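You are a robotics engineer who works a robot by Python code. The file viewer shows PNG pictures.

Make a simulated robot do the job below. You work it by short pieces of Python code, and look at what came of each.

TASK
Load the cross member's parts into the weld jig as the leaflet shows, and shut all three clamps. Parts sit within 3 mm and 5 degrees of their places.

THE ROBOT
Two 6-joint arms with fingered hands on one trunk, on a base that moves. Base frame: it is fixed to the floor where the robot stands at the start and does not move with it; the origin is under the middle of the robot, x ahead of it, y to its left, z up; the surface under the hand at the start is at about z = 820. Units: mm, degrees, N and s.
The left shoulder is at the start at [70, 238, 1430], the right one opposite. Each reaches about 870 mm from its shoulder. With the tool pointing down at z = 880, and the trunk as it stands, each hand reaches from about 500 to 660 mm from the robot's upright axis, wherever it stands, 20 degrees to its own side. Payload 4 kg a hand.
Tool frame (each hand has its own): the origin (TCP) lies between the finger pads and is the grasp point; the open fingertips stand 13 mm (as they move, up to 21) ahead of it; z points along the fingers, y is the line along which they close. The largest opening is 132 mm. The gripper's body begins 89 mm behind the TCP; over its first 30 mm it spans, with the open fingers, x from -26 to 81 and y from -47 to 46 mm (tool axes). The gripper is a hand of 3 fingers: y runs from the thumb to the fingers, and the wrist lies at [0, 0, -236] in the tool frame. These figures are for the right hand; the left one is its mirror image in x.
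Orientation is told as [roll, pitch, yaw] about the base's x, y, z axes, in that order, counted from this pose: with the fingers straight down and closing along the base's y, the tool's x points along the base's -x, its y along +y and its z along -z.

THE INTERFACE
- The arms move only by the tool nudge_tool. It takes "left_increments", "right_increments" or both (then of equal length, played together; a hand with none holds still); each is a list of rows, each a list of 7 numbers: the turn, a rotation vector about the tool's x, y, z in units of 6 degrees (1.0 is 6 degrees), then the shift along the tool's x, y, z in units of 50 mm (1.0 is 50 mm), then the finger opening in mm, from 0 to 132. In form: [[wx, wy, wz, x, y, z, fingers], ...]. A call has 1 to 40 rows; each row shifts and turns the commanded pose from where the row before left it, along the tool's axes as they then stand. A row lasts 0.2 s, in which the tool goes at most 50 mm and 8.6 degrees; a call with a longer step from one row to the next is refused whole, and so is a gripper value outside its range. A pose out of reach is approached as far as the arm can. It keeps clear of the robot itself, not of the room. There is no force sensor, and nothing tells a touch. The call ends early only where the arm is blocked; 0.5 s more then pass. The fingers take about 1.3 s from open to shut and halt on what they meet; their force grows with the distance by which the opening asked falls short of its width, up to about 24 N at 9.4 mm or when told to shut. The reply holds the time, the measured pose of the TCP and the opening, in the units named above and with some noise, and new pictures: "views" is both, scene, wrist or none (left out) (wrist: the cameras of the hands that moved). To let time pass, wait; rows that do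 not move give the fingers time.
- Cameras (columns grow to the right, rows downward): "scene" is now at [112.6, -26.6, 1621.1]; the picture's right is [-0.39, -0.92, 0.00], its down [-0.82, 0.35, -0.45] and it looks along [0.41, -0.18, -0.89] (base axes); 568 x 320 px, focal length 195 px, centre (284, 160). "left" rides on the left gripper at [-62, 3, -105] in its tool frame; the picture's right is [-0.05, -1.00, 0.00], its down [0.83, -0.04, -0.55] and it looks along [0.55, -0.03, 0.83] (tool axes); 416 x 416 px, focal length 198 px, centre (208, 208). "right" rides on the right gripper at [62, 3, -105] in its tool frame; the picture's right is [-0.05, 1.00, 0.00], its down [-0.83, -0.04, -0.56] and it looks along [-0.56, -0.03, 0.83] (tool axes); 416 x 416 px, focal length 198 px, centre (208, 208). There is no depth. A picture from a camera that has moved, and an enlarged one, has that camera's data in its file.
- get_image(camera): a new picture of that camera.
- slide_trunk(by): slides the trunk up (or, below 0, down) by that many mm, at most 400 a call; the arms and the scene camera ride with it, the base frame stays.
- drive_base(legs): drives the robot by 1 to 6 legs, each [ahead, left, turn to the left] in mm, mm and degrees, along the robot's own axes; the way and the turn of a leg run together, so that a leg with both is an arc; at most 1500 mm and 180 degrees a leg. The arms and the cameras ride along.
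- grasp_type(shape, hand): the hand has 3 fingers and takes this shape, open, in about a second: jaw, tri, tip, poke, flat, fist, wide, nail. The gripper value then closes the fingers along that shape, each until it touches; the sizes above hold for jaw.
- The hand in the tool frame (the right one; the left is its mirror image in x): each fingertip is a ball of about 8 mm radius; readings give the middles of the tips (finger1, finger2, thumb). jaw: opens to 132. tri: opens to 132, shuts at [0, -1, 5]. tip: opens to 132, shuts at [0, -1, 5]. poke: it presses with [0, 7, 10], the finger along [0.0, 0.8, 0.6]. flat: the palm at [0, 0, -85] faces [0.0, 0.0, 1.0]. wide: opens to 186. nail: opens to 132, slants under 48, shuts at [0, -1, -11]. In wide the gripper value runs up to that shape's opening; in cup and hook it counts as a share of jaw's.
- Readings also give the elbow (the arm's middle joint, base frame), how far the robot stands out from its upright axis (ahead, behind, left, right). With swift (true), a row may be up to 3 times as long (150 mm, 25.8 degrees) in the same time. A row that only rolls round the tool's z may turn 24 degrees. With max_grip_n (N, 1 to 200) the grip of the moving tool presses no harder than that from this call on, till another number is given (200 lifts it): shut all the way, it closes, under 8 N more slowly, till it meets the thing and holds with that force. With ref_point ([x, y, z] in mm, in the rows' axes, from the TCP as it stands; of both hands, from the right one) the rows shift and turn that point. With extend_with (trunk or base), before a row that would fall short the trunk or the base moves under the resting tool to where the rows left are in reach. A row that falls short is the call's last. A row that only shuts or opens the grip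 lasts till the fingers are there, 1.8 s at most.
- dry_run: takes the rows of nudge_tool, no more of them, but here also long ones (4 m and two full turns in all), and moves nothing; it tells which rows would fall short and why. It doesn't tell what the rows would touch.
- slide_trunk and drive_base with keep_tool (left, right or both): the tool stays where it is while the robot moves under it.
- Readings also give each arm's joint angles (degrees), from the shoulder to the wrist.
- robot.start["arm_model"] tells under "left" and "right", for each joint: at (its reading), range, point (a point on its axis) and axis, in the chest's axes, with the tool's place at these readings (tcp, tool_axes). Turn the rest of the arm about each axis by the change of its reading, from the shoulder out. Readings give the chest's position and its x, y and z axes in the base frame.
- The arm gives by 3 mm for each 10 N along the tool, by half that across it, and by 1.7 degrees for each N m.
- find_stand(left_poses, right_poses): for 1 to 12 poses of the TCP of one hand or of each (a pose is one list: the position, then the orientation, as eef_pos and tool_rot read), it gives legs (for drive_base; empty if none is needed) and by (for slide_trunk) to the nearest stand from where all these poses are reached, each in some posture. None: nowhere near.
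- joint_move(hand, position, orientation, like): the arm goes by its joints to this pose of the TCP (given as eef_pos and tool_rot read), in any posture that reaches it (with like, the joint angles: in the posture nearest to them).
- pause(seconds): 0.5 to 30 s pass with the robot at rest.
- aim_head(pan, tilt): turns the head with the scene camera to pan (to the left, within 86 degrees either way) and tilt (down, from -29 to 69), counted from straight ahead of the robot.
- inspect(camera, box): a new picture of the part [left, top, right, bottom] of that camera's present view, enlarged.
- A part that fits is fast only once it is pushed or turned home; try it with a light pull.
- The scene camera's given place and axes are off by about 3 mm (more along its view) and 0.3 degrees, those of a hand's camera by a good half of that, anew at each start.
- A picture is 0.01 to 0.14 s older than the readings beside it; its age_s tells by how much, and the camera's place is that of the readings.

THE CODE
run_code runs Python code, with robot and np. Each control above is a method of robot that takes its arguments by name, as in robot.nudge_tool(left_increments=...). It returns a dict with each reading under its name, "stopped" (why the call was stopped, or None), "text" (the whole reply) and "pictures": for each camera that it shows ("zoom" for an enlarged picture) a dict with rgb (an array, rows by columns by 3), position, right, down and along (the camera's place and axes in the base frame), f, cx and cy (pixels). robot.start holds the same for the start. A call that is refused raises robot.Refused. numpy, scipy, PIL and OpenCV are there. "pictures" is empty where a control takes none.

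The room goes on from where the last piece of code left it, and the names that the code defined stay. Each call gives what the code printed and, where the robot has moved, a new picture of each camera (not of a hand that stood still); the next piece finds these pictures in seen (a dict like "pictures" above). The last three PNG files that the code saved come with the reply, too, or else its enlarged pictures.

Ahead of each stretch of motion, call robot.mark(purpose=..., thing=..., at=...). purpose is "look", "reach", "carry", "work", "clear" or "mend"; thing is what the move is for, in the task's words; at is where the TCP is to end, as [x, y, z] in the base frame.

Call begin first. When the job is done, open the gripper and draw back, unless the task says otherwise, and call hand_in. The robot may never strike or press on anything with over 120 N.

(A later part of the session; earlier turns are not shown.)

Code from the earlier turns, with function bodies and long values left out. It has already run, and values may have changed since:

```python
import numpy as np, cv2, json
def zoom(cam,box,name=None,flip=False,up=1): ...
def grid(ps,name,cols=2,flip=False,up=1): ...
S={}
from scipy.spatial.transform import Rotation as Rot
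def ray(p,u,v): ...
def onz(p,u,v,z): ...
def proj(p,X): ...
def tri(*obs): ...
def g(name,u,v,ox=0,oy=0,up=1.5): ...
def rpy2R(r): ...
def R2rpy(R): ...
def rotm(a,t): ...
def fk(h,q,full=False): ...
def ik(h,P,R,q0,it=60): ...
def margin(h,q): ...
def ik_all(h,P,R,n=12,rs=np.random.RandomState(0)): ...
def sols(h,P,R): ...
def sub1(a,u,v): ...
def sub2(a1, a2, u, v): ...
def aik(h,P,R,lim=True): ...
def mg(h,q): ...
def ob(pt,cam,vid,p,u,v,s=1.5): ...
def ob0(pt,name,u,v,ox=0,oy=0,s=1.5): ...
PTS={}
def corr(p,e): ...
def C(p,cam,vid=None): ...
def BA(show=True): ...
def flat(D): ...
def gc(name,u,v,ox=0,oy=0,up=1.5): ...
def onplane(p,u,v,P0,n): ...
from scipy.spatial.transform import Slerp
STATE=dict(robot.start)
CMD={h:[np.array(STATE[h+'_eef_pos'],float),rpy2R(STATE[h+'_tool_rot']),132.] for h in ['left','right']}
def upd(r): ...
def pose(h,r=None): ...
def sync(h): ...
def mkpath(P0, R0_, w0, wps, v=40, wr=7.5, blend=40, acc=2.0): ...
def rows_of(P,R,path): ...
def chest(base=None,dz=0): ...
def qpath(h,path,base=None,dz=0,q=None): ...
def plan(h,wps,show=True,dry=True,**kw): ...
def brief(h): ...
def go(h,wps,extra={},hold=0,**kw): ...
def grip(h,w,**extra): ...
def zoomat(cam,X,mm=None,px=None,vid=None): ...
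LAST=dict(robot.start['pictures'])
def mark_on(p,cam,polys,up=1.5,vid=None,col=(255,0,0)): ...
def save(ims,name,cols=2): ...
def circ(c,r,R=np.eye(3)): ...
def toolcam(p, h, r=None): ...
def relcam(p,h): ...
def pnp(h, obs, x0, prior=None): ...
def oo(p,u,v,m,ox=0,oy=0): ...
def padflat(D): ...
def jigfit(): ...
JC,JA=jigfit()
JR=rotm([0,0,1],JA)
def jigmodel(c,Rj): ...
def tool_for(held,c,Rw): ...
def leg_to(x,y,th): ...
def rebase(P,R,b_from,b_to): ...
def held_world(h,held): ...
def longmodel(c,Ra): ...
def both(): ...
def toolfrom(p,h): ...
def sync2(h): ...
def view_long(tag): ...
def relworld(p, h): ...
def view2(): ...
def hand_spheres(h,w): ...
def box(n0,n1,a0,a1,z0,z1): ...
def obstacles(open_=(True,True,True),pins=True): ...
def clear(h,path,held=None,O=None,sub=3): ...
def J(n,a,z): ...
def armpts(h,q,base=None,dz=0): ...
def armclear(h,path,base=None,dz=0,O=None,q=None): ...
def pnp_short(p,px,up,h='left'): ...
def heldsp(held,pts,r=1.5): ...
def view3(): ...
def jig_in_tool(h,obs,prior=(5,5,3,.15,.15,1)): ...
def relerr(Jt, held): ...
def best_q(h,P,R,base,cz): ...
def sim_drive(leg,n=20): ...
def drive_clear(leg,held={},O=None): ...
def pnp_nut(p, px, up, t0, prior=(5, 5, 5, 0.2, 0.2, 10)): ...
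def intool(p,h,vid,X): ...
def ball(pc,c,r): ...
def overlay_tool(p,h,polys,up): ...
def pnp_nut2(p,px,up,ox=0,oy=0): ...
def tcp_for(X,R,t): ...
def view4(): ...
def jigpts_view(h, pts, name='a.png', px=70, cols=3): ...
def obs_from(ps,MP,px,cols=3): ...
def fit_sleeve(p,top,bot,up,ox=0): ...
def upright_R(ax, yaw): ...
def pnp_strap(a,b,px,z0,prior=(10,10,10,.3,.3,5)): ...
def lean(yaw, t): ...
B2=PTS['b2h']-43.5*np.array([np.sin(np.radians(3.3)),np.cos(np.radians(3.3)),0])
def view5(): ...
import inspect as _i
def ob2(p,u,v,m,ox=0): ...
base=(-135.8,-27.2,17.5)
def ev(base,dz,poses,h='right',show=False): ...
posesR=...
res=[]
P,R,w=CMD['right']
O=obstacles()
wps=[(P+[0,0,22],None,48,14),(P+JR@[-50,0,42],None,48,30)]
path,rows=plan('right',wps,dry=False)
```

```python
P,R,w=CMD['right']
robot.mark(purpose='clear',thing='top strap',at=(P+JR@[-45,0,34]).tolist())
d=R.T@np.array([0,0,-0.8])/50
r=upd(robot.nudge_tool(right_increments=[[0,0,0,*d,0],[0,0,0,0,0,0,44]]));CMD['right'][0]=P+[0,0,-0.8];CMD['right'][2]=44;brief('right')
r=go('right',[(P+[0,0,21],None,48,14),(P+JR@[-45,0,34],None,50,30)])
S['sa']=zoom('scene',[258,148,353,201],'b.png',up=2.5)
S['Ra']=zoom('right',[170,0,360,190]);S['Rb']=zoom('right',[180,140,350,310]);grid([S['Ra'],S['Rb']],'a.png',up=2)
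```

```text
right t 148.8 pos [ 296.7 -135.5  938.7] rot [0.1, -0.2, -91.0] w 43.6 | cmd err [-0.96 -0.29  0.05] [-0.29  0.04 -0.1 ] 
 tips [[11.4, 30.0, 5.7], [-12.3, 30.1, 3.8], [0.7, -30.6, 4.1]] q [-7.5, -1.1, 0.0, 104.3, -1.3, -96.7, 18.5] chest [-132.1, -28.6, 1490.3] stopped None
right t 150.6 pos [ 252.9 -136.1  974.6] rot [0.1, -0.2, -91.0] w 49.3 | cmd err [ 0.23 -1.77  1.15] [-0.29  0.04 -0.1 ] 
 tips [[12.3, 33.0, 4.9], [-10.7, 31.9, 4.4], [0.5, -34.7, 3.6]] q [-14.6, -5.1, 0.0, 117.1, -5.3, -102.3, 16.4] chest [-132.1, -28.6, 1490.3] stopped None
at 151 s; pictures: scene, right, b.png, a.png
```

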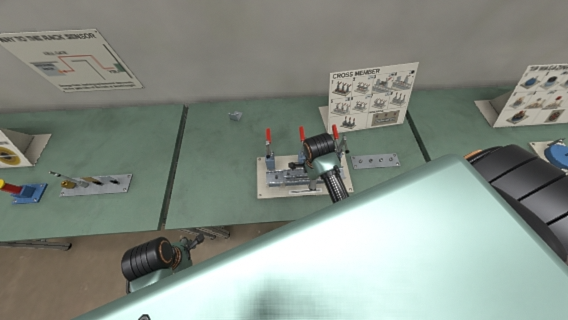

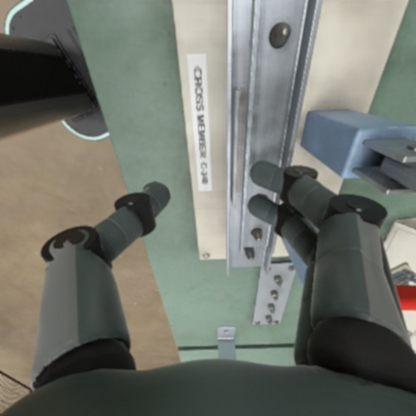

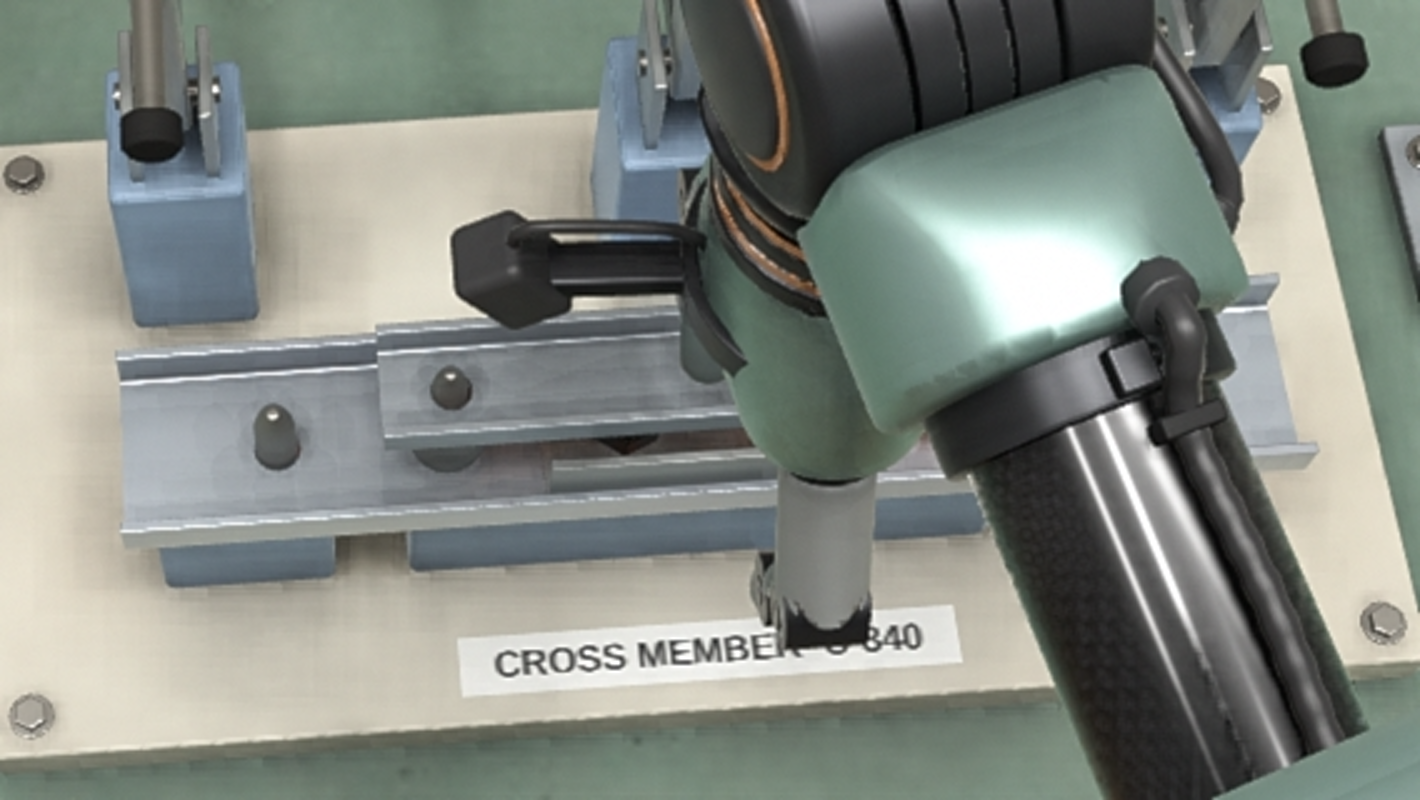

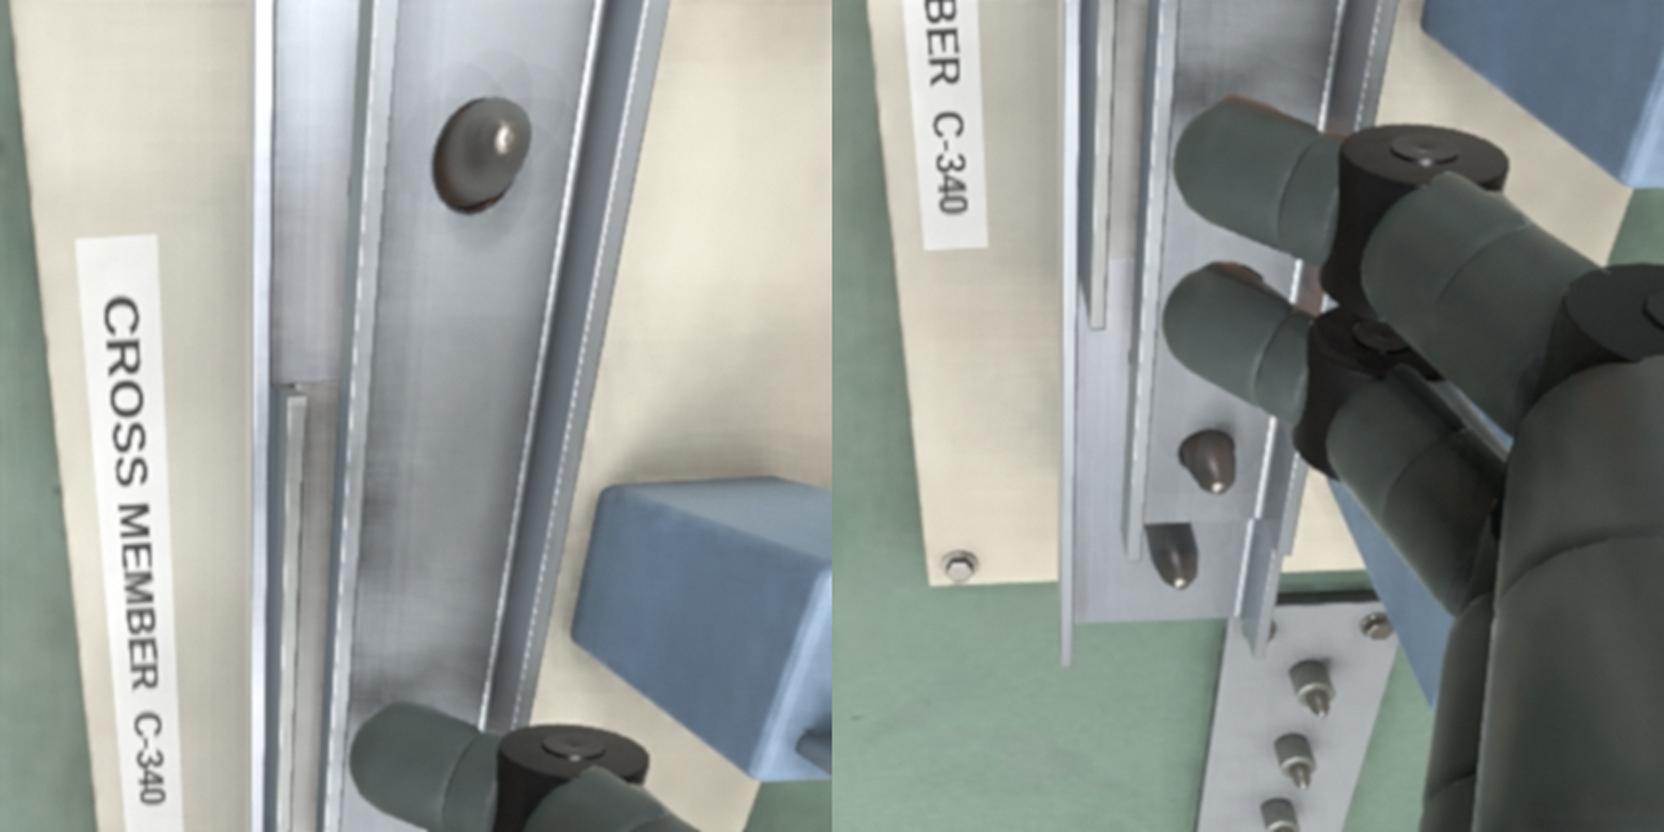

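```python
def obst2(open_=(True,True,True),br=()):
    O=obstacles(open_);O['strap']=box(-17,17,-95,95,924,938.5);O['long']=box(-28,28,-170,170,820,907.7)
    O['rack']=box(5,75,-400,-215,820,872)
    if 'r' in br: O['brR']=box(-23,23,-170,-167,892,948)
    if 'l' in br: O['brL']=box(-23,23,167,170,892,948)
    O['table']=box(-147,540,-600,625,780,820)
    return O
leg=leg_to(-125,-110,4);print(leg);drive_clear(leg,O=obst2())
```

```text
[-4.863620957148721, -83.6529684077281, -13.5]
base [[-131.0, -48.0, 14.0], [-128.0, -68.0, 11.0], [-126.0, -89.0, 7.0], [-125.0, -110.0, 4.0]]
left [[33.0, 237.0, 984.0], [53.0, 207.0, 984.0], [71.0, 175.0, 984.0], [87.0, 142.0, 984.0]]
clear [('table', (153.9, 19)), ('long', (187.1, 19)), ('pad0', (197.5, 19)), ('spin0', (199.6, 19)), ('pin125', (220.7, 19)), ('strap', (234.1, 19))]
right [[250.0, -179.0, 975.0], [245.0, -222.0, 975.0], [238.0, -265.0, 975.0], [228.0, -307.0, 975.0]]
clear [('pad2', (19.2, 12)), ('spin2', (21.5, 13)), ('pin-75', (21.7, 5)), ('strap', (23.6, 0)), ('pad1', (38.7, 0)), ('spin1', (39.6, 0))]
at 151 s; pictures: none, as the robot has not moved
```

```python
robot.mark(purpose='reach',thing='right angle bracket',at=B2.tolist())
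r=upd(robot.drive_base(legs=[leg]));print(r['stopped'],r['robot x, y, heading'])
r=upd(robot.pause(seconds=0.5));print(r['robot x, y, heading'],r['chest position'])
sync2('right');sync('left');brief('right');brief('left')
LAST['scene']=robot.get_image(camera='scene')['pictures']['scene']
print(proj(C(LAST['scene'],'scene'),B2))
p=zoomat('scene',B2+[0,30,-30],mm=120);S['s1']=p
def brk(h,yaw,z0=820):
    Rb_=rotm([0,0,1],yaw) # base points along +y at yaw 0
    f=lambda L:np.array([np.r_[h[:2],z0]+Rb_@np.array(m,float) for m in L])
    return [f([(-23,20,3),(23,20,3),(23,-42,3),(-23,-42,3),(-23,20,3)]),f([(-23,-42,3),(-23,-42,55),(23,-42,55),(23,-42,3)]),f([(-23,-45,0),(-23,-45,55),(23,-45,55),(23,-45,0)]),f([(0,0,3)])]
save([mark_on(p,'scene',brk(PTS['b2h'],-3.3),up=2)],'a.png',1)
save([cv2.resize(p['rgb'],None,fx=2,fy=2,interpolation=cv2.INTER_CUBIC)],'b.png',1)
```

```text
None [-123.0, -109.6, 4.0]
[-123.0, -109.4, 4.0] [-120.2, -113.2, 1489.3]
sync [ 229.1 -309.1  974. ] [ 226.   -308.07  974.55]
right t 153.0 pos [ 229.1 -309.1  974. ] rot [0.1, -0.2, -104.8] w 49.3 | cmd err [ 1.55 -0.52 -0.28] [-0.03  0.01 -0.06] 
 tips [[11.2, 32.7, 4.4], [-12.0, 33.6, 4.8], [0.5, -34.7, 3.6]] q [-14.6, -5.1, 0.0, 117.1, -5.3, -102.3, 16.4] chest [-120.2, -113.2, 1489.3] stopped None
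left t 153.0 pos [ 88.3 141.5 983.2] rot [-0.1, 0.0, -68.5] w 57.3 | cmd err [0. 0. 0.] [0. 0. 0.] 
 tips [[-12.7, 37.1, 4.5], [12.5, 36.6, 5.2], [-0.1, -38.3, 3.9]] q [-35.4, 0.6, 0.0, 132.4, 0.6, -97.1, 17.8] chest [-120.2, -113.2, 1489.3] stopped None
[379.55 154.94]
at 153 s; pictures: scene, right, left, a.png, b.png
```

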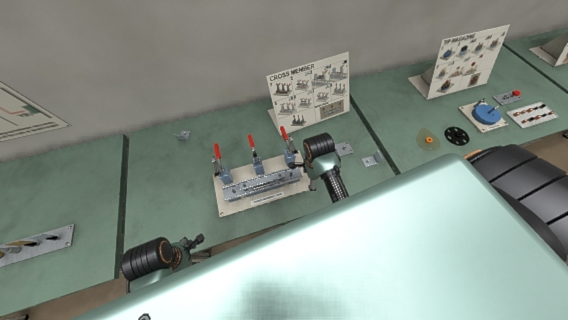

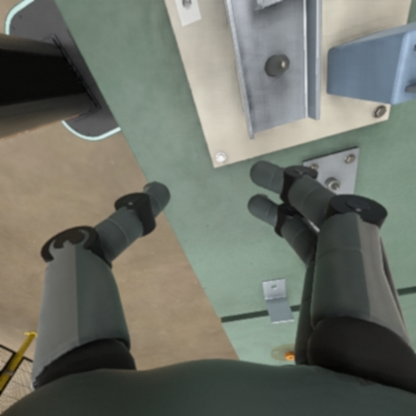

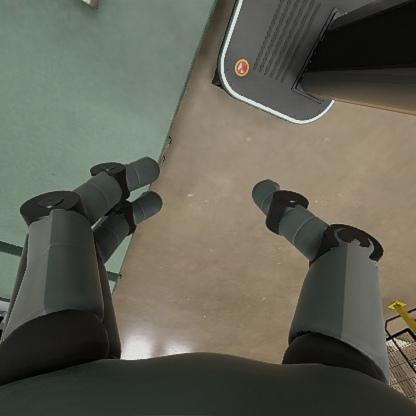

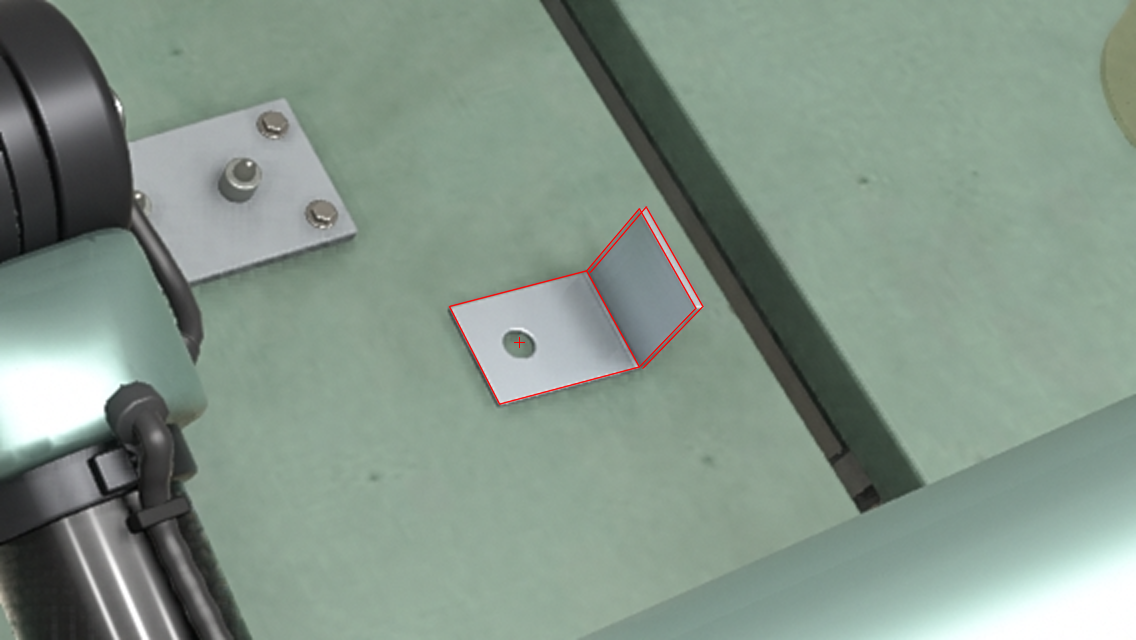

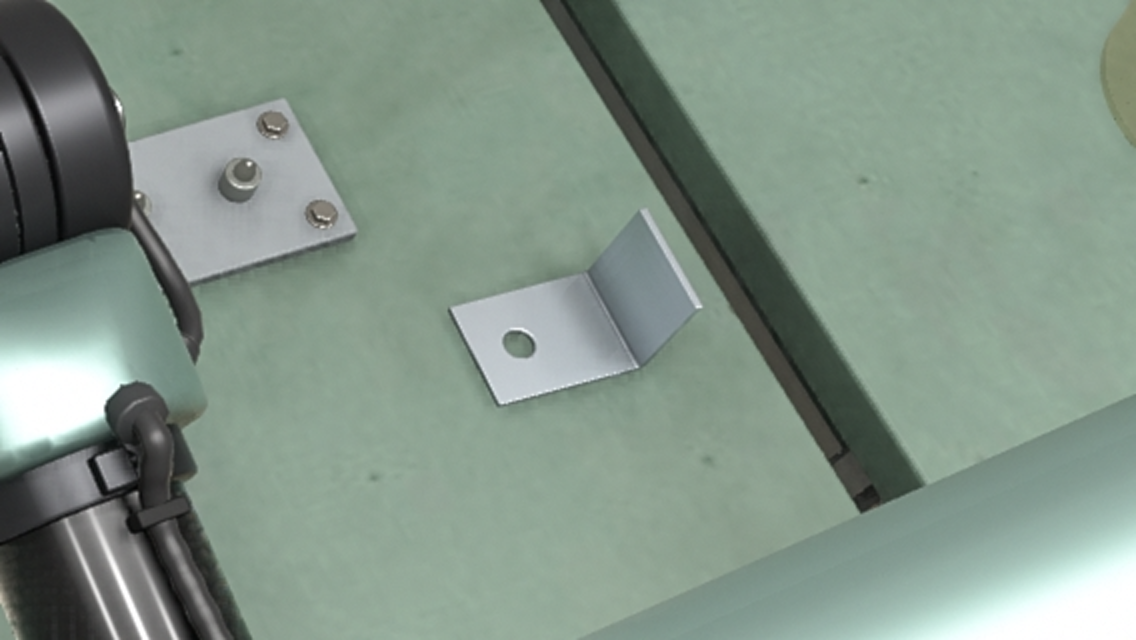

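```python
Rp=lean(-3.3,12)
Uc=np.r_[PTS['b2h'][:2],0]+rotm([0,0,1],-3.3)@[0,-43.5,0]+[0,0,863.2]  # pad centre on the upright
G2=Uc-Rp@[0,0,5];print(G2)
pre=G2-Rp@[0,0,38]
Rm=Slerp([0,1],Rot.from_matrix(np.array([CMD['right'][1],Rp])))(0.55).as_matrix()
wps=[([238,-520,950],Rm,44),(pre+[-3,10,14],Rp,38),(pre,Rp,36,20)]
path,rows=plan('right',wps);clear('right',path,O=obst2());armclear('right',path,O=obst2())
```

```text
[ 264.44 -692.73  868.09]
[ 228. -315.  974.] [   0.   -0. -103.] 50 ([-14.0, -2.0, 0.0, 116.0, -3.0, -102.0, 16.0], 13)
[ 229. -335.  971.] [  1.  -1. -98.] 49 ([-14.0, 3.0, 0.0, 116.0, 2.0, -101.0, 13.0], 14)
[ 230. -362.  968.] [  1.  -1. -91.] 48 ([-15.0, 9.0, 0.0, 115.0, 7.0, -99.0, 8.0], 16)
[ 232. -390.  965.] [  2.  -2. -83.] 48 ([-16.0, 16.0, 0.0, 115.0, 13.0, -96.0, 4.0], 19)
[ 233. -417.  962.] [  2.  -3. -76.] 47 ([-17.0, 22.0, 0.0, 114.0, 18.0, -92.0, -1.0], 23)
[ 234. -445.  959.] [  3.  -4. -69.] 46 ([-19.0, 29.0, 0.0, 112.0, 24.0, -88.0, -6.0], 27)
[ 236. -472.  956.] [  3.  -5. -62.] 45 ([-21.0, 35.0, 0.0, 111.0, 28.0, -83.0, -12.0], 32)
[ 237. -499.  952.] [  3.  -6. -55.] 45 ([-22.0, 41.0, 0.0, 108.0, 33.0, -77.0, -19.0], 36)
[ 239. -526.  949.] [  3.  -7. -47.] 44 ([-24.0, 46.0, 0.0, 105.0, 37.0, -71.0, -26.0], 39)
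[ 241. -552.  944.] [  3.  -8. -40.] 43 ([-25.0, 50.0, 0.0, 102.0, 41.0, -66.0, -35.0], 41)
[ 244. -578.  939.] [  3.  -9. -33.] 42 ([-26.0, 53.0, 0.0, 98.0, 45.0, -61.0, -45.0], 40)
[ 246. -604.  934.] [  2. -10. -26.] 41 ([-26.0, 55.0, 0.0, 93.0, 50.0, -57.0, -56.0], 40)
[ 248. -629.  929.] [  2. -11. -18.] 40 ([-25.0, 56.0, 0.0, 88.0, 54.0, -53.0, -68.0], 41)
[ 251. -655.  924.] [  1. -11. -11.] 39 ([-24.0, 56.0, 0.0, 82.0, 59.0, -51.0, -82.0], 42)
[ 254. -678.  917.] [  1. -12.  -6.] 38 ([-21.0, 56.0, 0.0, 76.0, 63.0, -50.0, -95.0], 45)
[ 256. -690.  909.] [  0. -12.  -3.] 37 ([-18.0, 54.0, 0.0, 71.0, 64.0, -50.0, -102.0], 48)
[ 257. -693.  905.] [  0. -12.  -3.] 36 ([-17.0, 53.0, 0.0, 69.0, 64.0, -50.0, -103.0], 49)
every row is in reach
right fingertips at the last pose, as now bent (base frame): [[249.0, -658.0, 898.0], [273.0, -660.0, 903.0], [257.0, -726.0, 901.0]]
clear [('pad2', (30.8, 0)), ('spin2', (34.1, 0)), ('long', (53.9, 0)), ('pin-125', (60.7, 0)), ('rack', (65.9, 10)), ('table', (70.6, 16))]
arm [('pad2', (135.9, 0)), ('spin2', (139.9, 0)), ('arm2', (163.0, 0))] last q [ -17.   53.    0.   69.   64.  -50. -103.] elbow [ -49.04 -598.15 1297.46]
at 153 s; pictures: scene
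```

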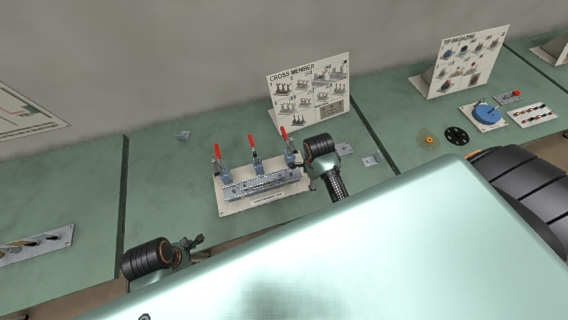

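```python
robot.mark(purpose='reach',thing='right angle bracket',at=G2.tolist())
r=go('right',wps)
p=zoom('right',[108,80,308,280]);S['r1']=p
save([mark_on(p,'right',brk(PTS['b2h'],-3.3),up=2),cv2.resize(p['rgb'],None,fx=2,fy=2,interpolation=cv2.INTER_CUBIC)],'a.png',2)
```

```text
right t 156.7 pos [ 257.5 -691.2  904.9] rot [0.5, -12.0, -3.2] w 37.0 | cmd err [ 0.96  1.38 -0.36] [ 0.04 -0.01  0.16] 
 tips [[11.9, 25.3, 5.8], [-12.3, 25.9, 4.2], [0.4, -26.2, 4.2]] q [-19.1, 54.1, 0.0, 71.8, 64.1, -49.3, -101.2] chest [-119.7, -114.0, 1488.5] stopped None
at 157 s; pictures: scene, right, a.png
```

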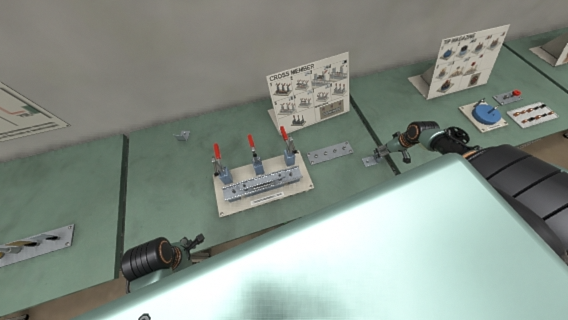

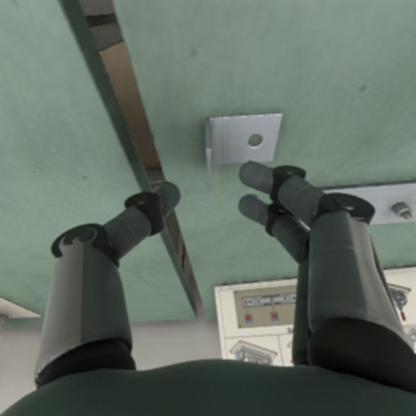

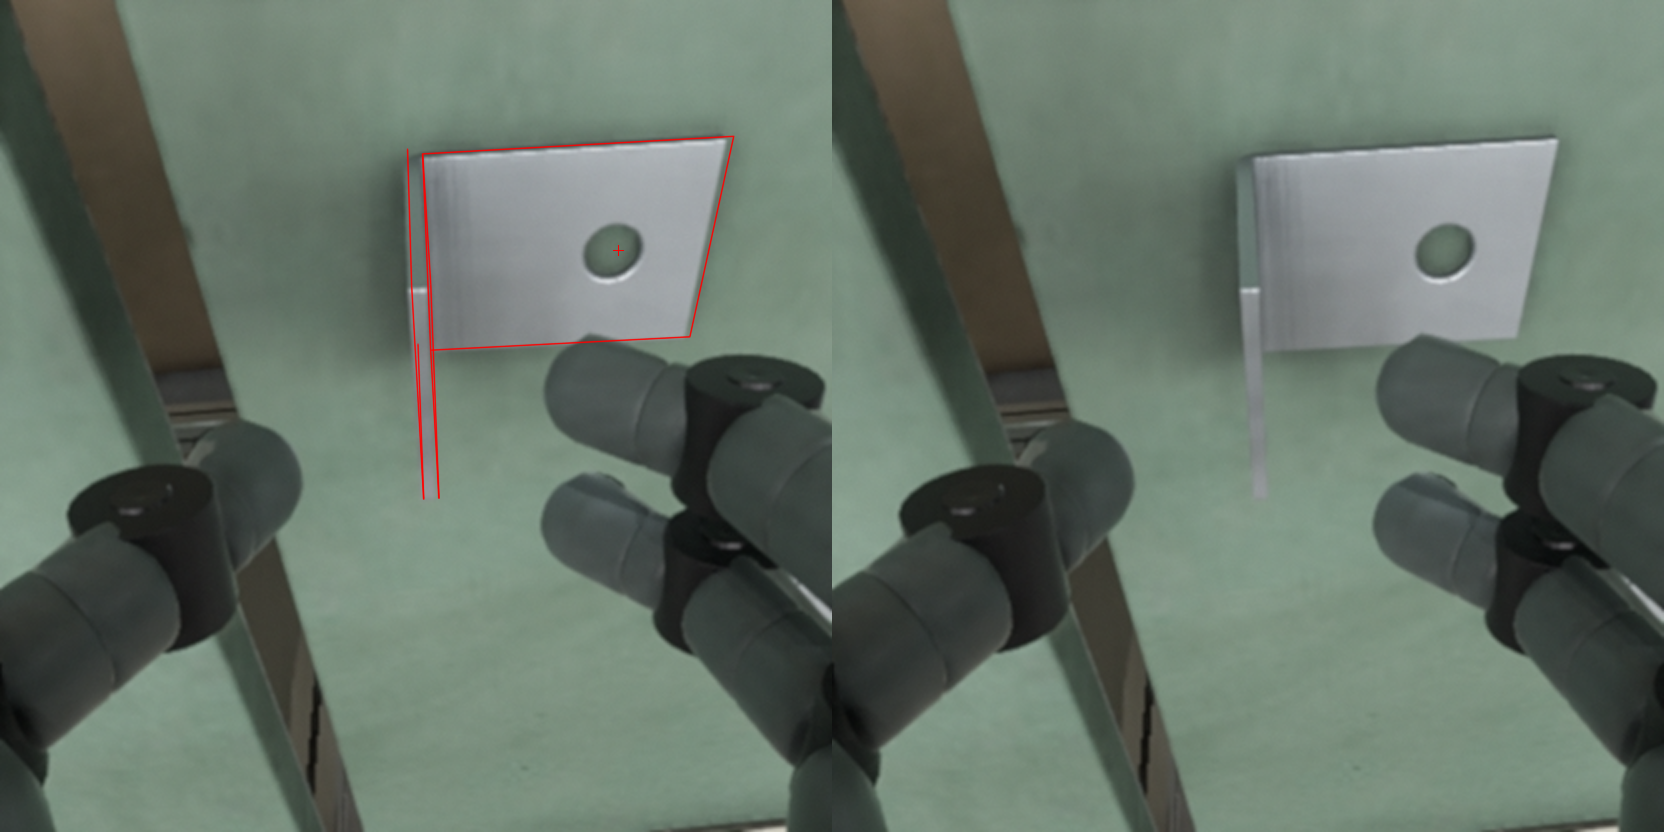

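```python
BM=[(-23,20,3),(23,20,3),(-23,-42,3),(23,-42,3),(0,0,3),(-23,-43.5,55),(23,-43.5,55)]
P,R,w=CMD['right']
px=[(1557,139),(1518,337),(1254,156),(1265,351),(1445,253),(1250,290),(1261,497)]
Bt=pnp('right',[ob2(p,u,v,m,832) for (u,v),m in zip(px,BM)],(R.T@(np.r_[PTS['b2h'][:2],820]-P),R.T@rotm([0,0,1],-3.3)),[5,5,3,.5,.5,3])
print('hole',P+R@Bt[0],Rot.from_matrix(R@Bt[1]).as_euler('xyz',degrees=True),'pad point in tool',Bt[0]+Bt[1]@[0,-43.5,43.2])
```

```text
pnp [ 9.05 43.55 86.66 -0.27  0.12 -0.32] sd [0.29 0.22 0.77 0.29 0.3  0.28] res [ 0.82  0.36 -0.18 -0.32 -0.53  1.29 -1.35 -0.27  0.48 -0.43  0.02 -0.51  0.51 -0.09]
hole [ 268.18 -648.94  818.96] [ 0.2   0.12 -2.93] pad point in tool [-0.29  0.24 44.28]
at 157 s; pictures: none, as the robot has not moved
```

```python
P,R,w=CMD['right']
R2=rotm([0,0,1],0.3)@R
Pg=P+R@[-0.3,0.7,38.7]
robot.mark(purpose='reach',thing='right angle bracket',at=Pg.tolist())
r=go('right',[(Pg,R2,20,16)])
r=grip('right',0,max_grip_n=200)
p=zoom('right',[128,100,328,300]);S['r2']=p
save([cv2.resize(p['rgb'],None,fx=2,fy=2,interpolation=cv2.INTER_CUBIC)],'a.png',1)
```

```text
right t 158.5 pos [ 265.5 -692.   868.4] rot [0.6, -11.9, -3.0] w 20.0 | cmd err [0.59 0.05 0.93] [0.14 0.08 0.08] 
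 tips [[12.7, 18.7, 4.5], [-12.2, 16.7, 4.9], [0.2, -18.5, 4.0]] q [-10.3, 46.7, 0.0, 60.9, 60.0, -49.8, -109.8] chest [-119.6, -114.0, 1488.5] stopped None
right t 159.8 pos [ 265.1 -692.1  868.3] rot [0.6, -11.9, -3.0] w 0.3 | cmd err [ 0.19 -0.05  0.83] [0.14 0.08 0.08] 
 tips [[12.0, 7.8, 4.9], [-11.6, 8.6, 5.0], [-0.2, -8.1, 3.9]] q [-10.3, 46.7, 0.0, 60.9, 60.0, -49.8, -109.8] chest [-119.7, -113.9, 1488.4] stopped None
at 160 s; pictures: scene, right, a.png
```

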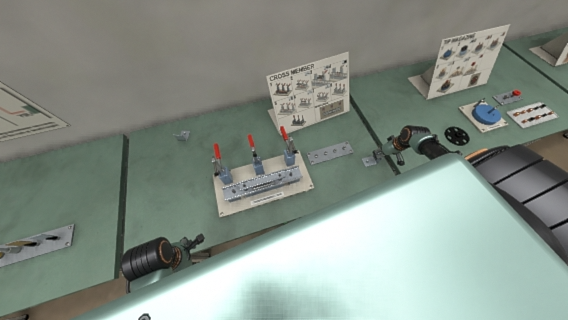

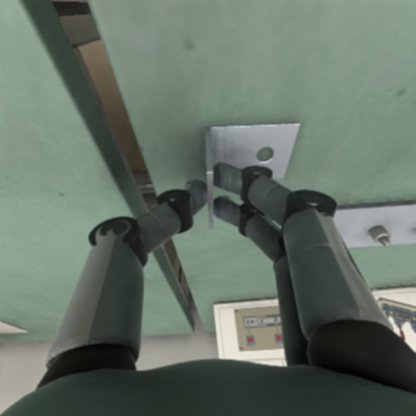

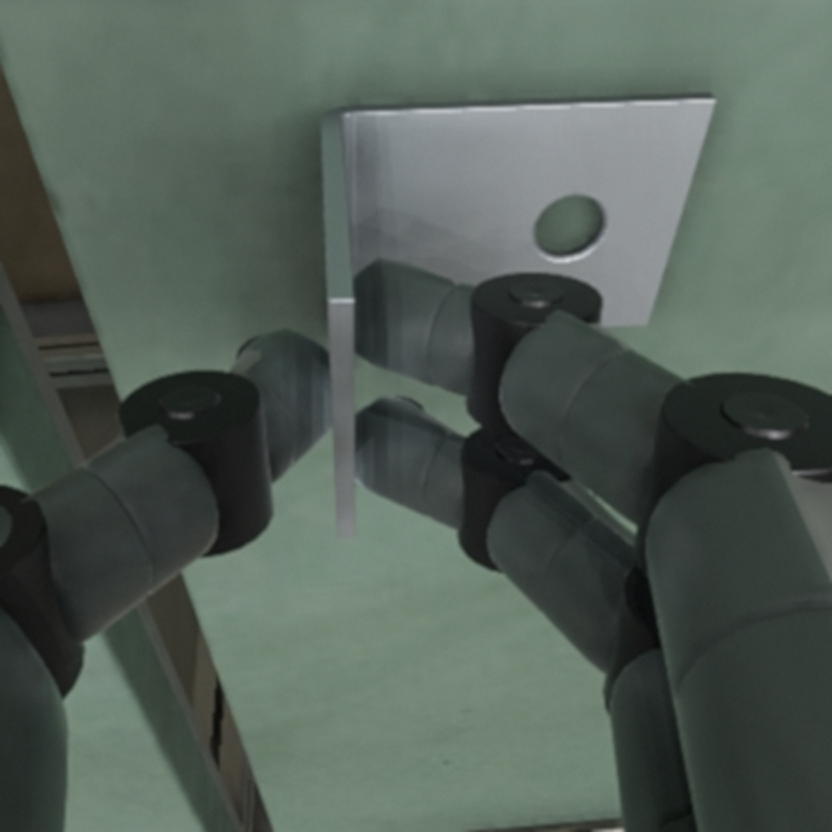

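```python
P,R,w=CMD['right']
px=[(714,99),(648,324),(344,113),None,(570,228),(341,300),(346,537)]
def pnp_b(h,p,px,x0,ox=0,prior=[5,5,3,5,2,3]): return pnp(h,[ob2(p,uv[0],uv[1],m,ox) for uv,m in zip(px,BM) if uv is not None],x0,prior)
B0=(R.T@(np.r_[PTS['b2h'][:2],820]-P),R.T@rotm([0,0,1],-3.0))
Bt=pnp_b('right',S['r2'],px,B0)
robot.mark(purpose='carry',thing='right angle bracket',at=J(0,-168.5,941).tolist())
r=go('right',[(P+[0,4,36],None,0,16)])
p=zoom('right',[128,100,328,300]);S['r3']=p
save([cv2.resize(p['rgb'],None,fx=2,fy=2,interpolation=cv2.INTER_CUBIC)],'a.png',1)
```

```text
pnp [ 8.53 43.2  48.54  0.47  0.1   1.08] sd [0.26 0.22 0.55 0.29 0.34 0.26] res [ 1.13  0.38 -0.23  0.12 -1.62  0.37  0.03  0.05  0.11 -0.07  0.47 -0.76]
right t 161.2 pos [ 266.7 -687.   903.7] rot [0.5, -11.9, -3.0] w 0.2 | cmd err [1.79 1.05 0.23] [0.04 0.09 0.06] 
 tips [[12.0, 7.8, 4.9], [-11.6, 8.3, 4.3], [0.6, -6.3, 2.8]] q [-16.9, 52.8, 0.0, 71.1, 62.5, -50.8, -101.7] chest [-119.6, -114.3, 1488.4] stopped None
at 161 s; pictures: scene, right, a.png
```

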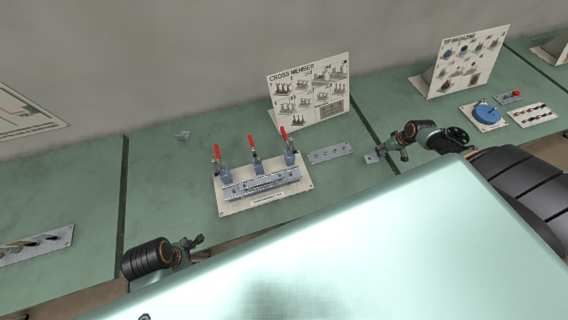

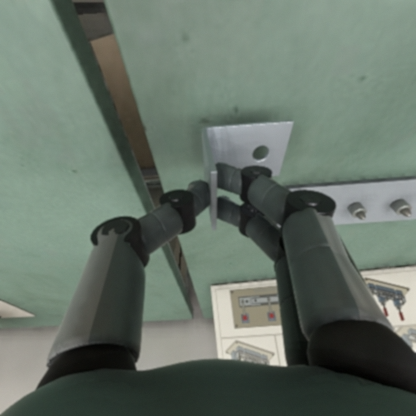

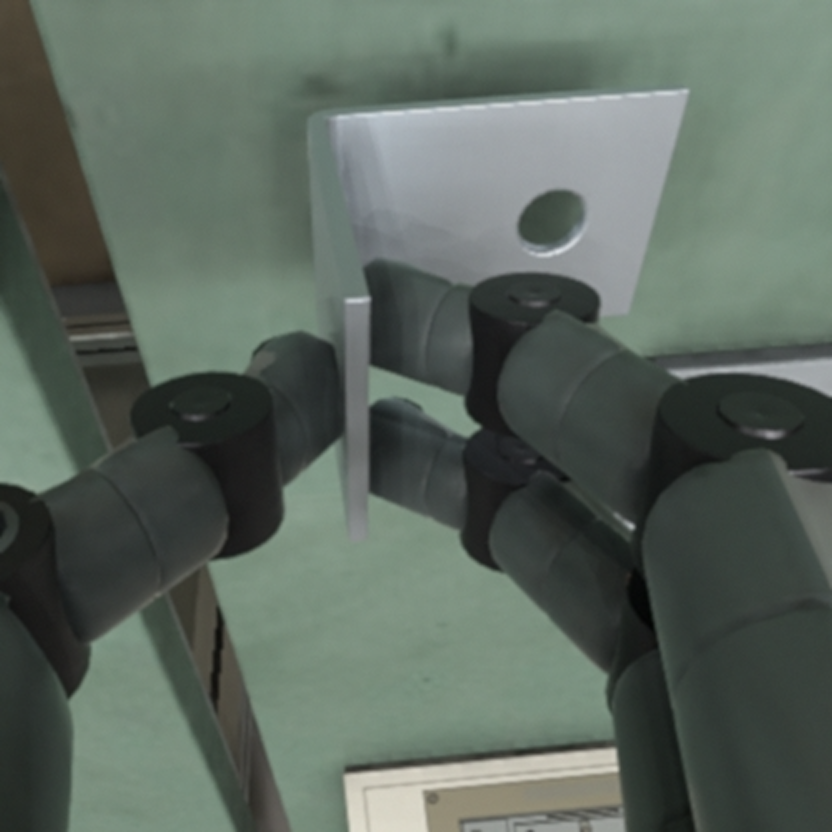

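```python
px=[(688,90),(630,314),(332,117),None,(552,222),(357,299),(358,541)]
Bt=pnp_b('right',S['r3'],px,B0,prior=[9,9,9,15,8,8])
P,R,w=CMD['right'];print(Rot.from_matrix(R@Bt[1]).as_euler('xyz',degrees=True))
Pp,Rp2=tool_for(Bt,J(0,-125,892.7+33),JR);print(Pp,R2rpy(Rp2),(Pp-JC)@JR)
def bsp(Bt):
    L=[(x,y,1.5,1.5) for x in np.linspace(-21.5,21.5,5) for y in np.linspace(-43.5,18.5,6)]+[(x,-43.5,z,1.5) for x in np.linspace(-21.5,21.5,5) for z in (20,40,53.5)]
    L=np.array(L,float);return np.c_[Bt[0]+L[:,:3]@Bt[1].T,L[:,3]]
wps=[([252,-600,948],None,0),([256,-470,974],Rp2,0),(Pp+JR@[-8,-45,4],Rp2,0),(Pp,Rp2,0,22)]
O=obst2()
path,rows=plan('right',wps,v=36);clear('right',path,held=bsp(Bt),O=O);armclear('right',path,O=O)
```

```text
pnp [ 8.69 40.46 51.35  5.09 -0.55  0.11] sd [0.26 0.23 0.58 0.27 0.33 0.27] res [ 1.4   0.63 -0.43  0.1  -2.56  0.29  0.6   0.36  0.23  0.05  0.67 -1.33]
[-4.95 -0.6  -4.15]
[ 292.47 -304.44  973.7 ] [  5.52 -11.45  -1.02] [  -0.77 -170.21   83.98]
[ 264. -680.  908.] [  0. -12.  -3.] 0 ([-16.0, 53.0, 0.0, 72.0, 62.0, -52.0, -101.0], 50)
[ 260. -656.  920.] [  0. -12.  -3.] 0 ([-21.0, 55.0, 0.0, 80.0, 60.0, -52.0, -93.0], 45)
[ 256. -624.  935.] [  0. -12.  -3.] 0 ([-26.0, 57.0, 0.0, 89.0, 57.0, -52.0, -83.0], 40)
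[ 253. -591.  948.] [  1. -12.  -3.] 0 ([-29.0, 58.0, 0.0, 96.0, 54.0, -53.0, -76.0], 37)
[ 253. -557.  957.] [  2. -12.  -2.] 0 ([-28.0, 57.0, 0.0, 102.0, 51.0, -57.0, -73.0], 38)
[ 254. -521.  964.] [  4. -12.  -2.] 0 ([-27.0, 53.0, 0.0, 106.0, 48.0, -61.0, -71.0], 38)
[ 256. -486.  970.] [  5. -12.  -1.] 0 ([-25.0, 48.0, 0.0, 110.0, 44.0, -66.0, -70.0], 34)
[ 261. -451.  974.] [  5. -11.  -1.] 0 ([-22.0, 41.0, 0.0, 112.0, 39.0, -73.0, -71.0], 32)
[ 268. -416.  976.] [  6. -11.  -1.] 0 ([-19.0, 31.0, 0.0, 114.0, 32.0, -80.0, -74.0], 30)
[ 276. -381.  977.] [  6. -11.  -1.] 0 ([-15.0, 22.0, 0.0, 114.0, 24.0, -85.0, -77.0], 30)
[ 283. -350.  977.] [  6. -11.  -1.] 0 ([-13.0, 13.0, 0.0, 114.0, 17.0, -88.0, -80.0], 27)
[ 288. -326.  976.] [  6. -11.  -1.] 0 ([-12.0, 7.0, 0.0, 113.0, 11.0, -90.0, -82.0], 25)
[ 291. -310.  974.] [  6. -11.  -1.] 0 ([-11.0, 3.0, 0.0, 113.0, 7.0, -90.0, -84.0], 25)
[ 292. -304.  974.] [  6. -11.  -1.] 0 ([-11.0, 1.0, 0.0, 112.0, 6.0, -90.0, -85.0], 24)
every row is in reach
right fingertips at the last pose, as now bent (base frame): [[283.0, -295.0, 967.0], [306.0, -296.0, 973.0], [294.0, -309.0, 970.0]]
clear [('held-pin-125', (4.0, 13)), ('held-strap', (10.0, 13)), ('pad2', (13.8, 12)), ('spin2', (15.5, 12)), ('held-long', (18.0, 13)), ('held-pin-75', (24.0, 13))]
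arm [('pad2', (124.5, 13)), ('spin2', (129.0, 13)), ('arm2', (148.5, 13))] last q [-11.   1.   0. 112.   6. -90. -85.] elbow [ -68.55 -350.51 1168.73]
at 161 s; pictures: scene
```

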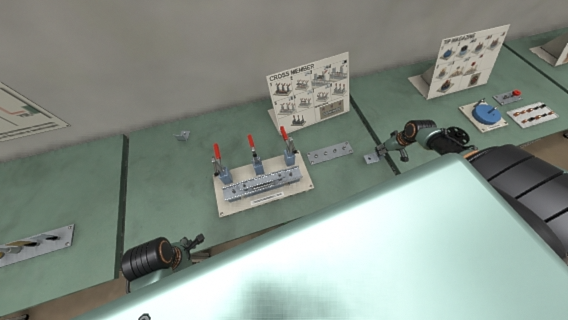

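```python
Pp,Rp2=tool_for(Bt,J(0,-125,892.7+38),JR)
wps=[([252,-600,948],None,0),([256,-470,976],Rp2,0),(Pp+JR@[-8,-45,3],Rp2,0),(Pp,Rp2,0,22)]
robot.mark(purpose='carry',thing='right angle bracket',at=(Pp-[0,0,38]).tolist())
r=go('right',wps,v=36)
p=zoom('right',[128,100,328,300]);S['r3']=p
q=zoom('right',[178,70,348,240]);S['r4']=q
grid([p,q],'a.png',up=2)
LAST['scene']=seen['scene'] if False else robot.get_image(camera='scene')['pictures']['scene']
S['s2']=zoomat('scene',J(0,-130,920),mm=100);grid([S['s2']],'b.png',cols=1,up=2.5)
```

```text
right t 165.2 pos [ 293.7 -304.   979.5] rot [5.4, -11.4, -1.0] w 0.0 | cmd err [1.23 0.44 0.8 ] [-0.12  0.05 -0.  ] 
 tips [[12.0, 7.8, 4.9], [-11.6, 8.3, 4.3], [0.6, -6.3, 2.8]] q [-11.4, 0.3, 0.0, 114.2, 4.6, -91.0, -84.7] chest [-120.6, -112.7, 1489.3] stopped None
at 165 s; pictures: scene, right, a.png, b.png
```

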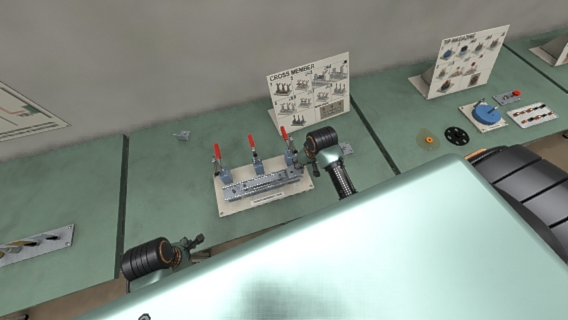

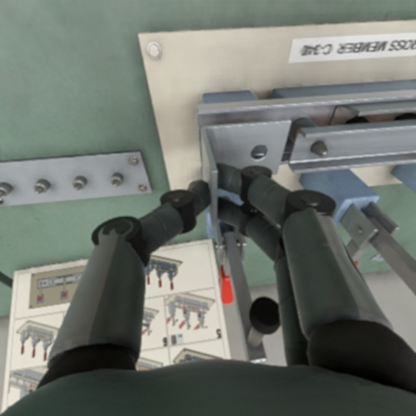

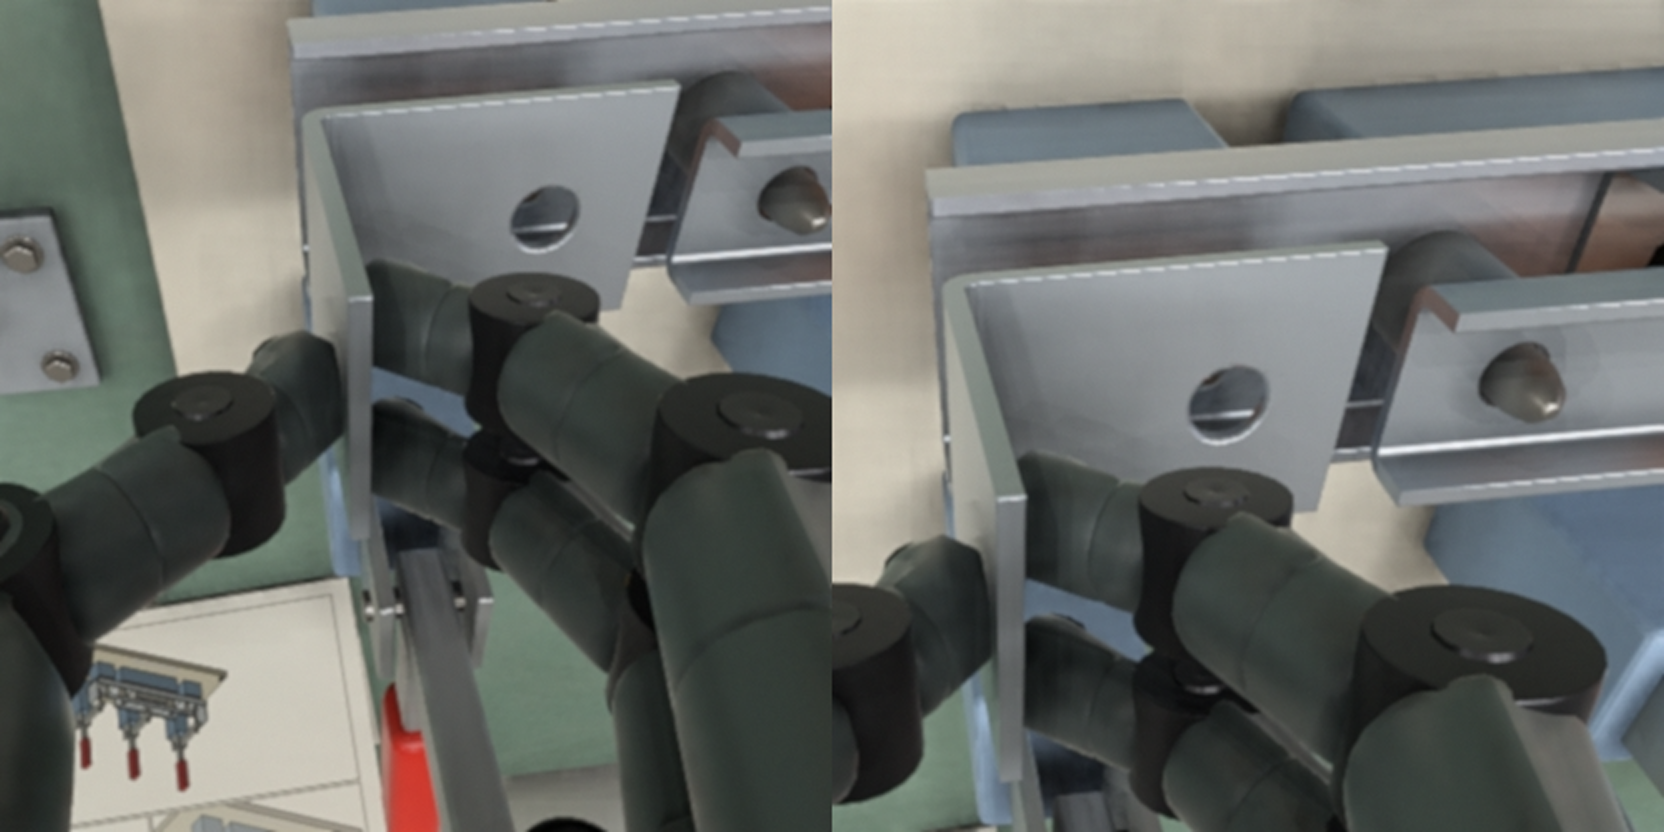

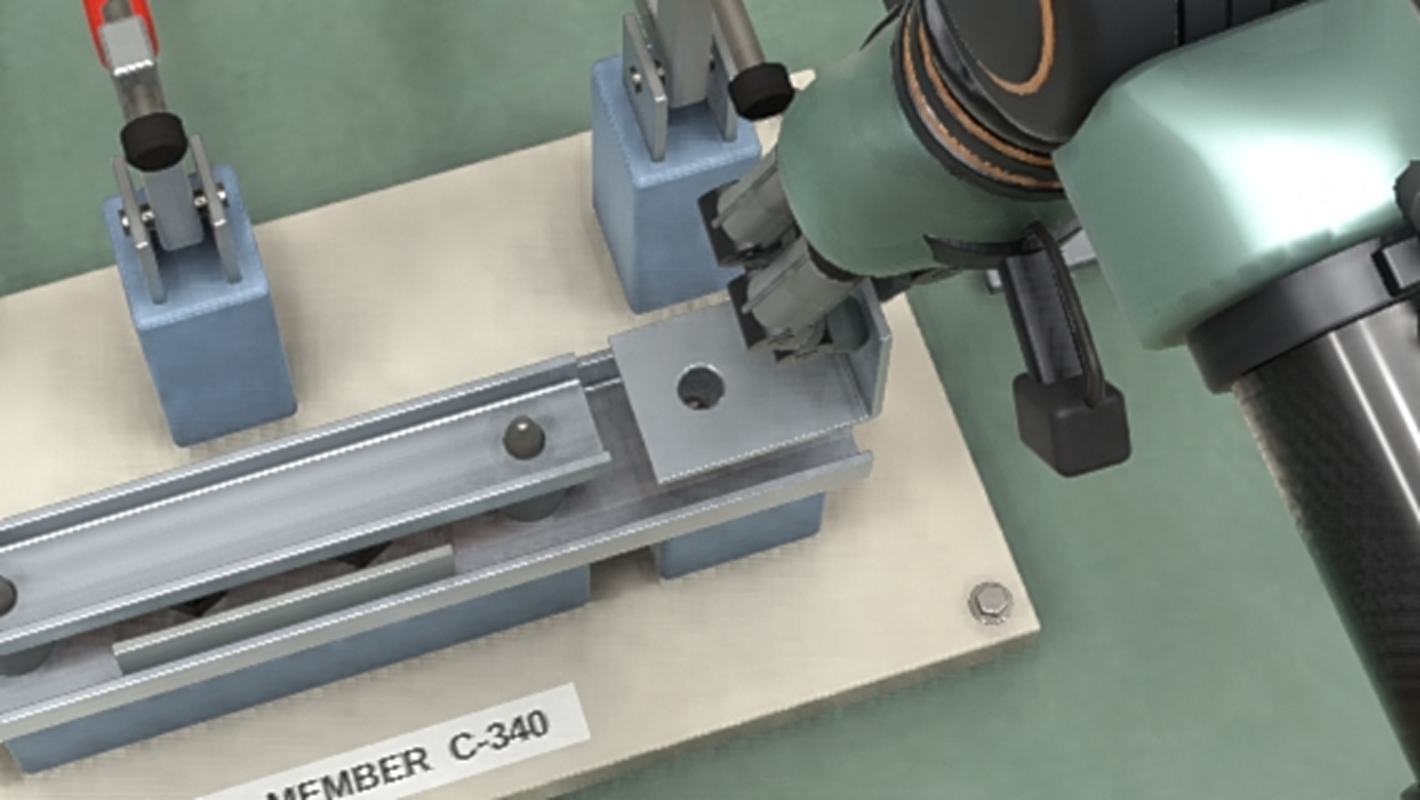

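```python
px=[(679,86),(620,308),(325,120),None,(545,218),(360,297),(359,540)]
Bt=pnp_b('right',S['r3'],px,Bt,prior=[9,9,9,15,8,8])
q=S['r4']
Jt=jig_in_tool('right',[ob2(q,1552,409,(0,-75,47.3),832),ob2(q,930,199,(-28,-170,15),832),ob2(q,1457,316,(-17,-95,45.8),832),ob2(q,1401,505,(17,-95,45.8),832),ob2(q,926,171,(-28,-170,-3),832)],prior=(5,5,3,.3,.3,1))
t,e=relerr(Jt,Bt)
print('pin apex predicted in r4',proj(relcam(q,'right'),Jt[0]+Jt[1]@[0,-125,26.8])*2+[832,0])
# scene camera check
s=C(S['s2'],'scene');P,R,w=CMD['right']
zb=892.7+t[2]+3
for nm,uv,z in [('hole',(701,387),zb),('c1',(658,481),zb),('c2',(610,338),zb),('apex125',(696,403),919.5),('apex75',(522,425),940),('longcorner',(873,462),907.7)]:
    X=onz(s,uv[0]/2.5,uv[1]/2.5,z);print(nm,(X-JC)@JR)
```

```text
pnp [ 8.92 39.2  52.66  1.5   0.04 -0.33] sd [0.27 0.23 0.59 0.27 0.33 0.28] res [ 0.45  0.7   0.44  0.65 -2.28 -1.11  0.24  0.79  0.03  0.56  1.22 -1.49]
pnp [ 15.63 160.98 101.62  -0.12  -0.18  -0.9 ] sd [0.52 0.25 0.75 0.28 0.28 0.18] res [ 0.04  0.53  0.98  2.5   0.86 -1.06 -1.32  0.15 -0.77 -2.16]
part in jig frame [  -2.33 -125.95   37.48] [-1.48  0.27 -0.85]
pin apex predicted in r4 [1209.3   376.97]
hole [  -0.73 -126.74   43.47]
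c1 [ -23.76 -106.55   43.47]
c2 [  21.28 -107.14   43.47]
apex125 [   0.54 -126.08   29.78]
apex75 [  0.72 -75.16  50.28]
longcorner [ -27.39 -170.17   17.98]
at 165 s; pictures: none, as the robot has not moved
```

```python
P,R,w=CMD['right']
Hc=P+R@Bt[0]
M=rotm([0,0,1],0.8)@rotm(JR[:,0],1.5)
def moved(dn,da,dz): 
    Rn_=M@R;return Hc+JR@[dn,da,dz]-Rn_@Bt[0],Rn_
P1,R1=moved(1.9,1.0,-6);P2,_=moved(1.9,1.0,-20)
r=go('right',[(P1,R1,0,6),(P2,R1,0,6)])
def viewb(h,sx,cam_boxes=([128,100,328,300],[178,70,348,240])):
    S['r3']=zoom(h,cam_boxes[0]);S['r4']=zoom(h,cam_boxes[1]);grid([S['r3'],S['r4']],'a.png',up=2)
    LAST['scene']=robot.get_image(camera='scene')['pictures']['scene']
    S['s2']=zoomat('scene',J(0,sx*130,920),mm=100);grid([S['s2']],'b.png',cols=1,up=2.5)
viewb('right',-1)
```

```text
right t 166.5 pos [ 296.1 -304.1  958.1] rot [7.1, -11.4, -0.5] w 0.0 | cmd err [1.1  0.67 0.57] [0.05 0.04 0.04] 
 tips [[12.0, 7.8, 4.9], [-11.6, 8.3, 4.3], [0.6, -6.3, 2.8]] q [-11.5, 2.3, 0.0, 110.2, 8.4, -86.7, -85.0] chest [-120.6, -112.8, 1489.3] stopped None
at 167 s; pictures: scene, right, a.png, b.png
```

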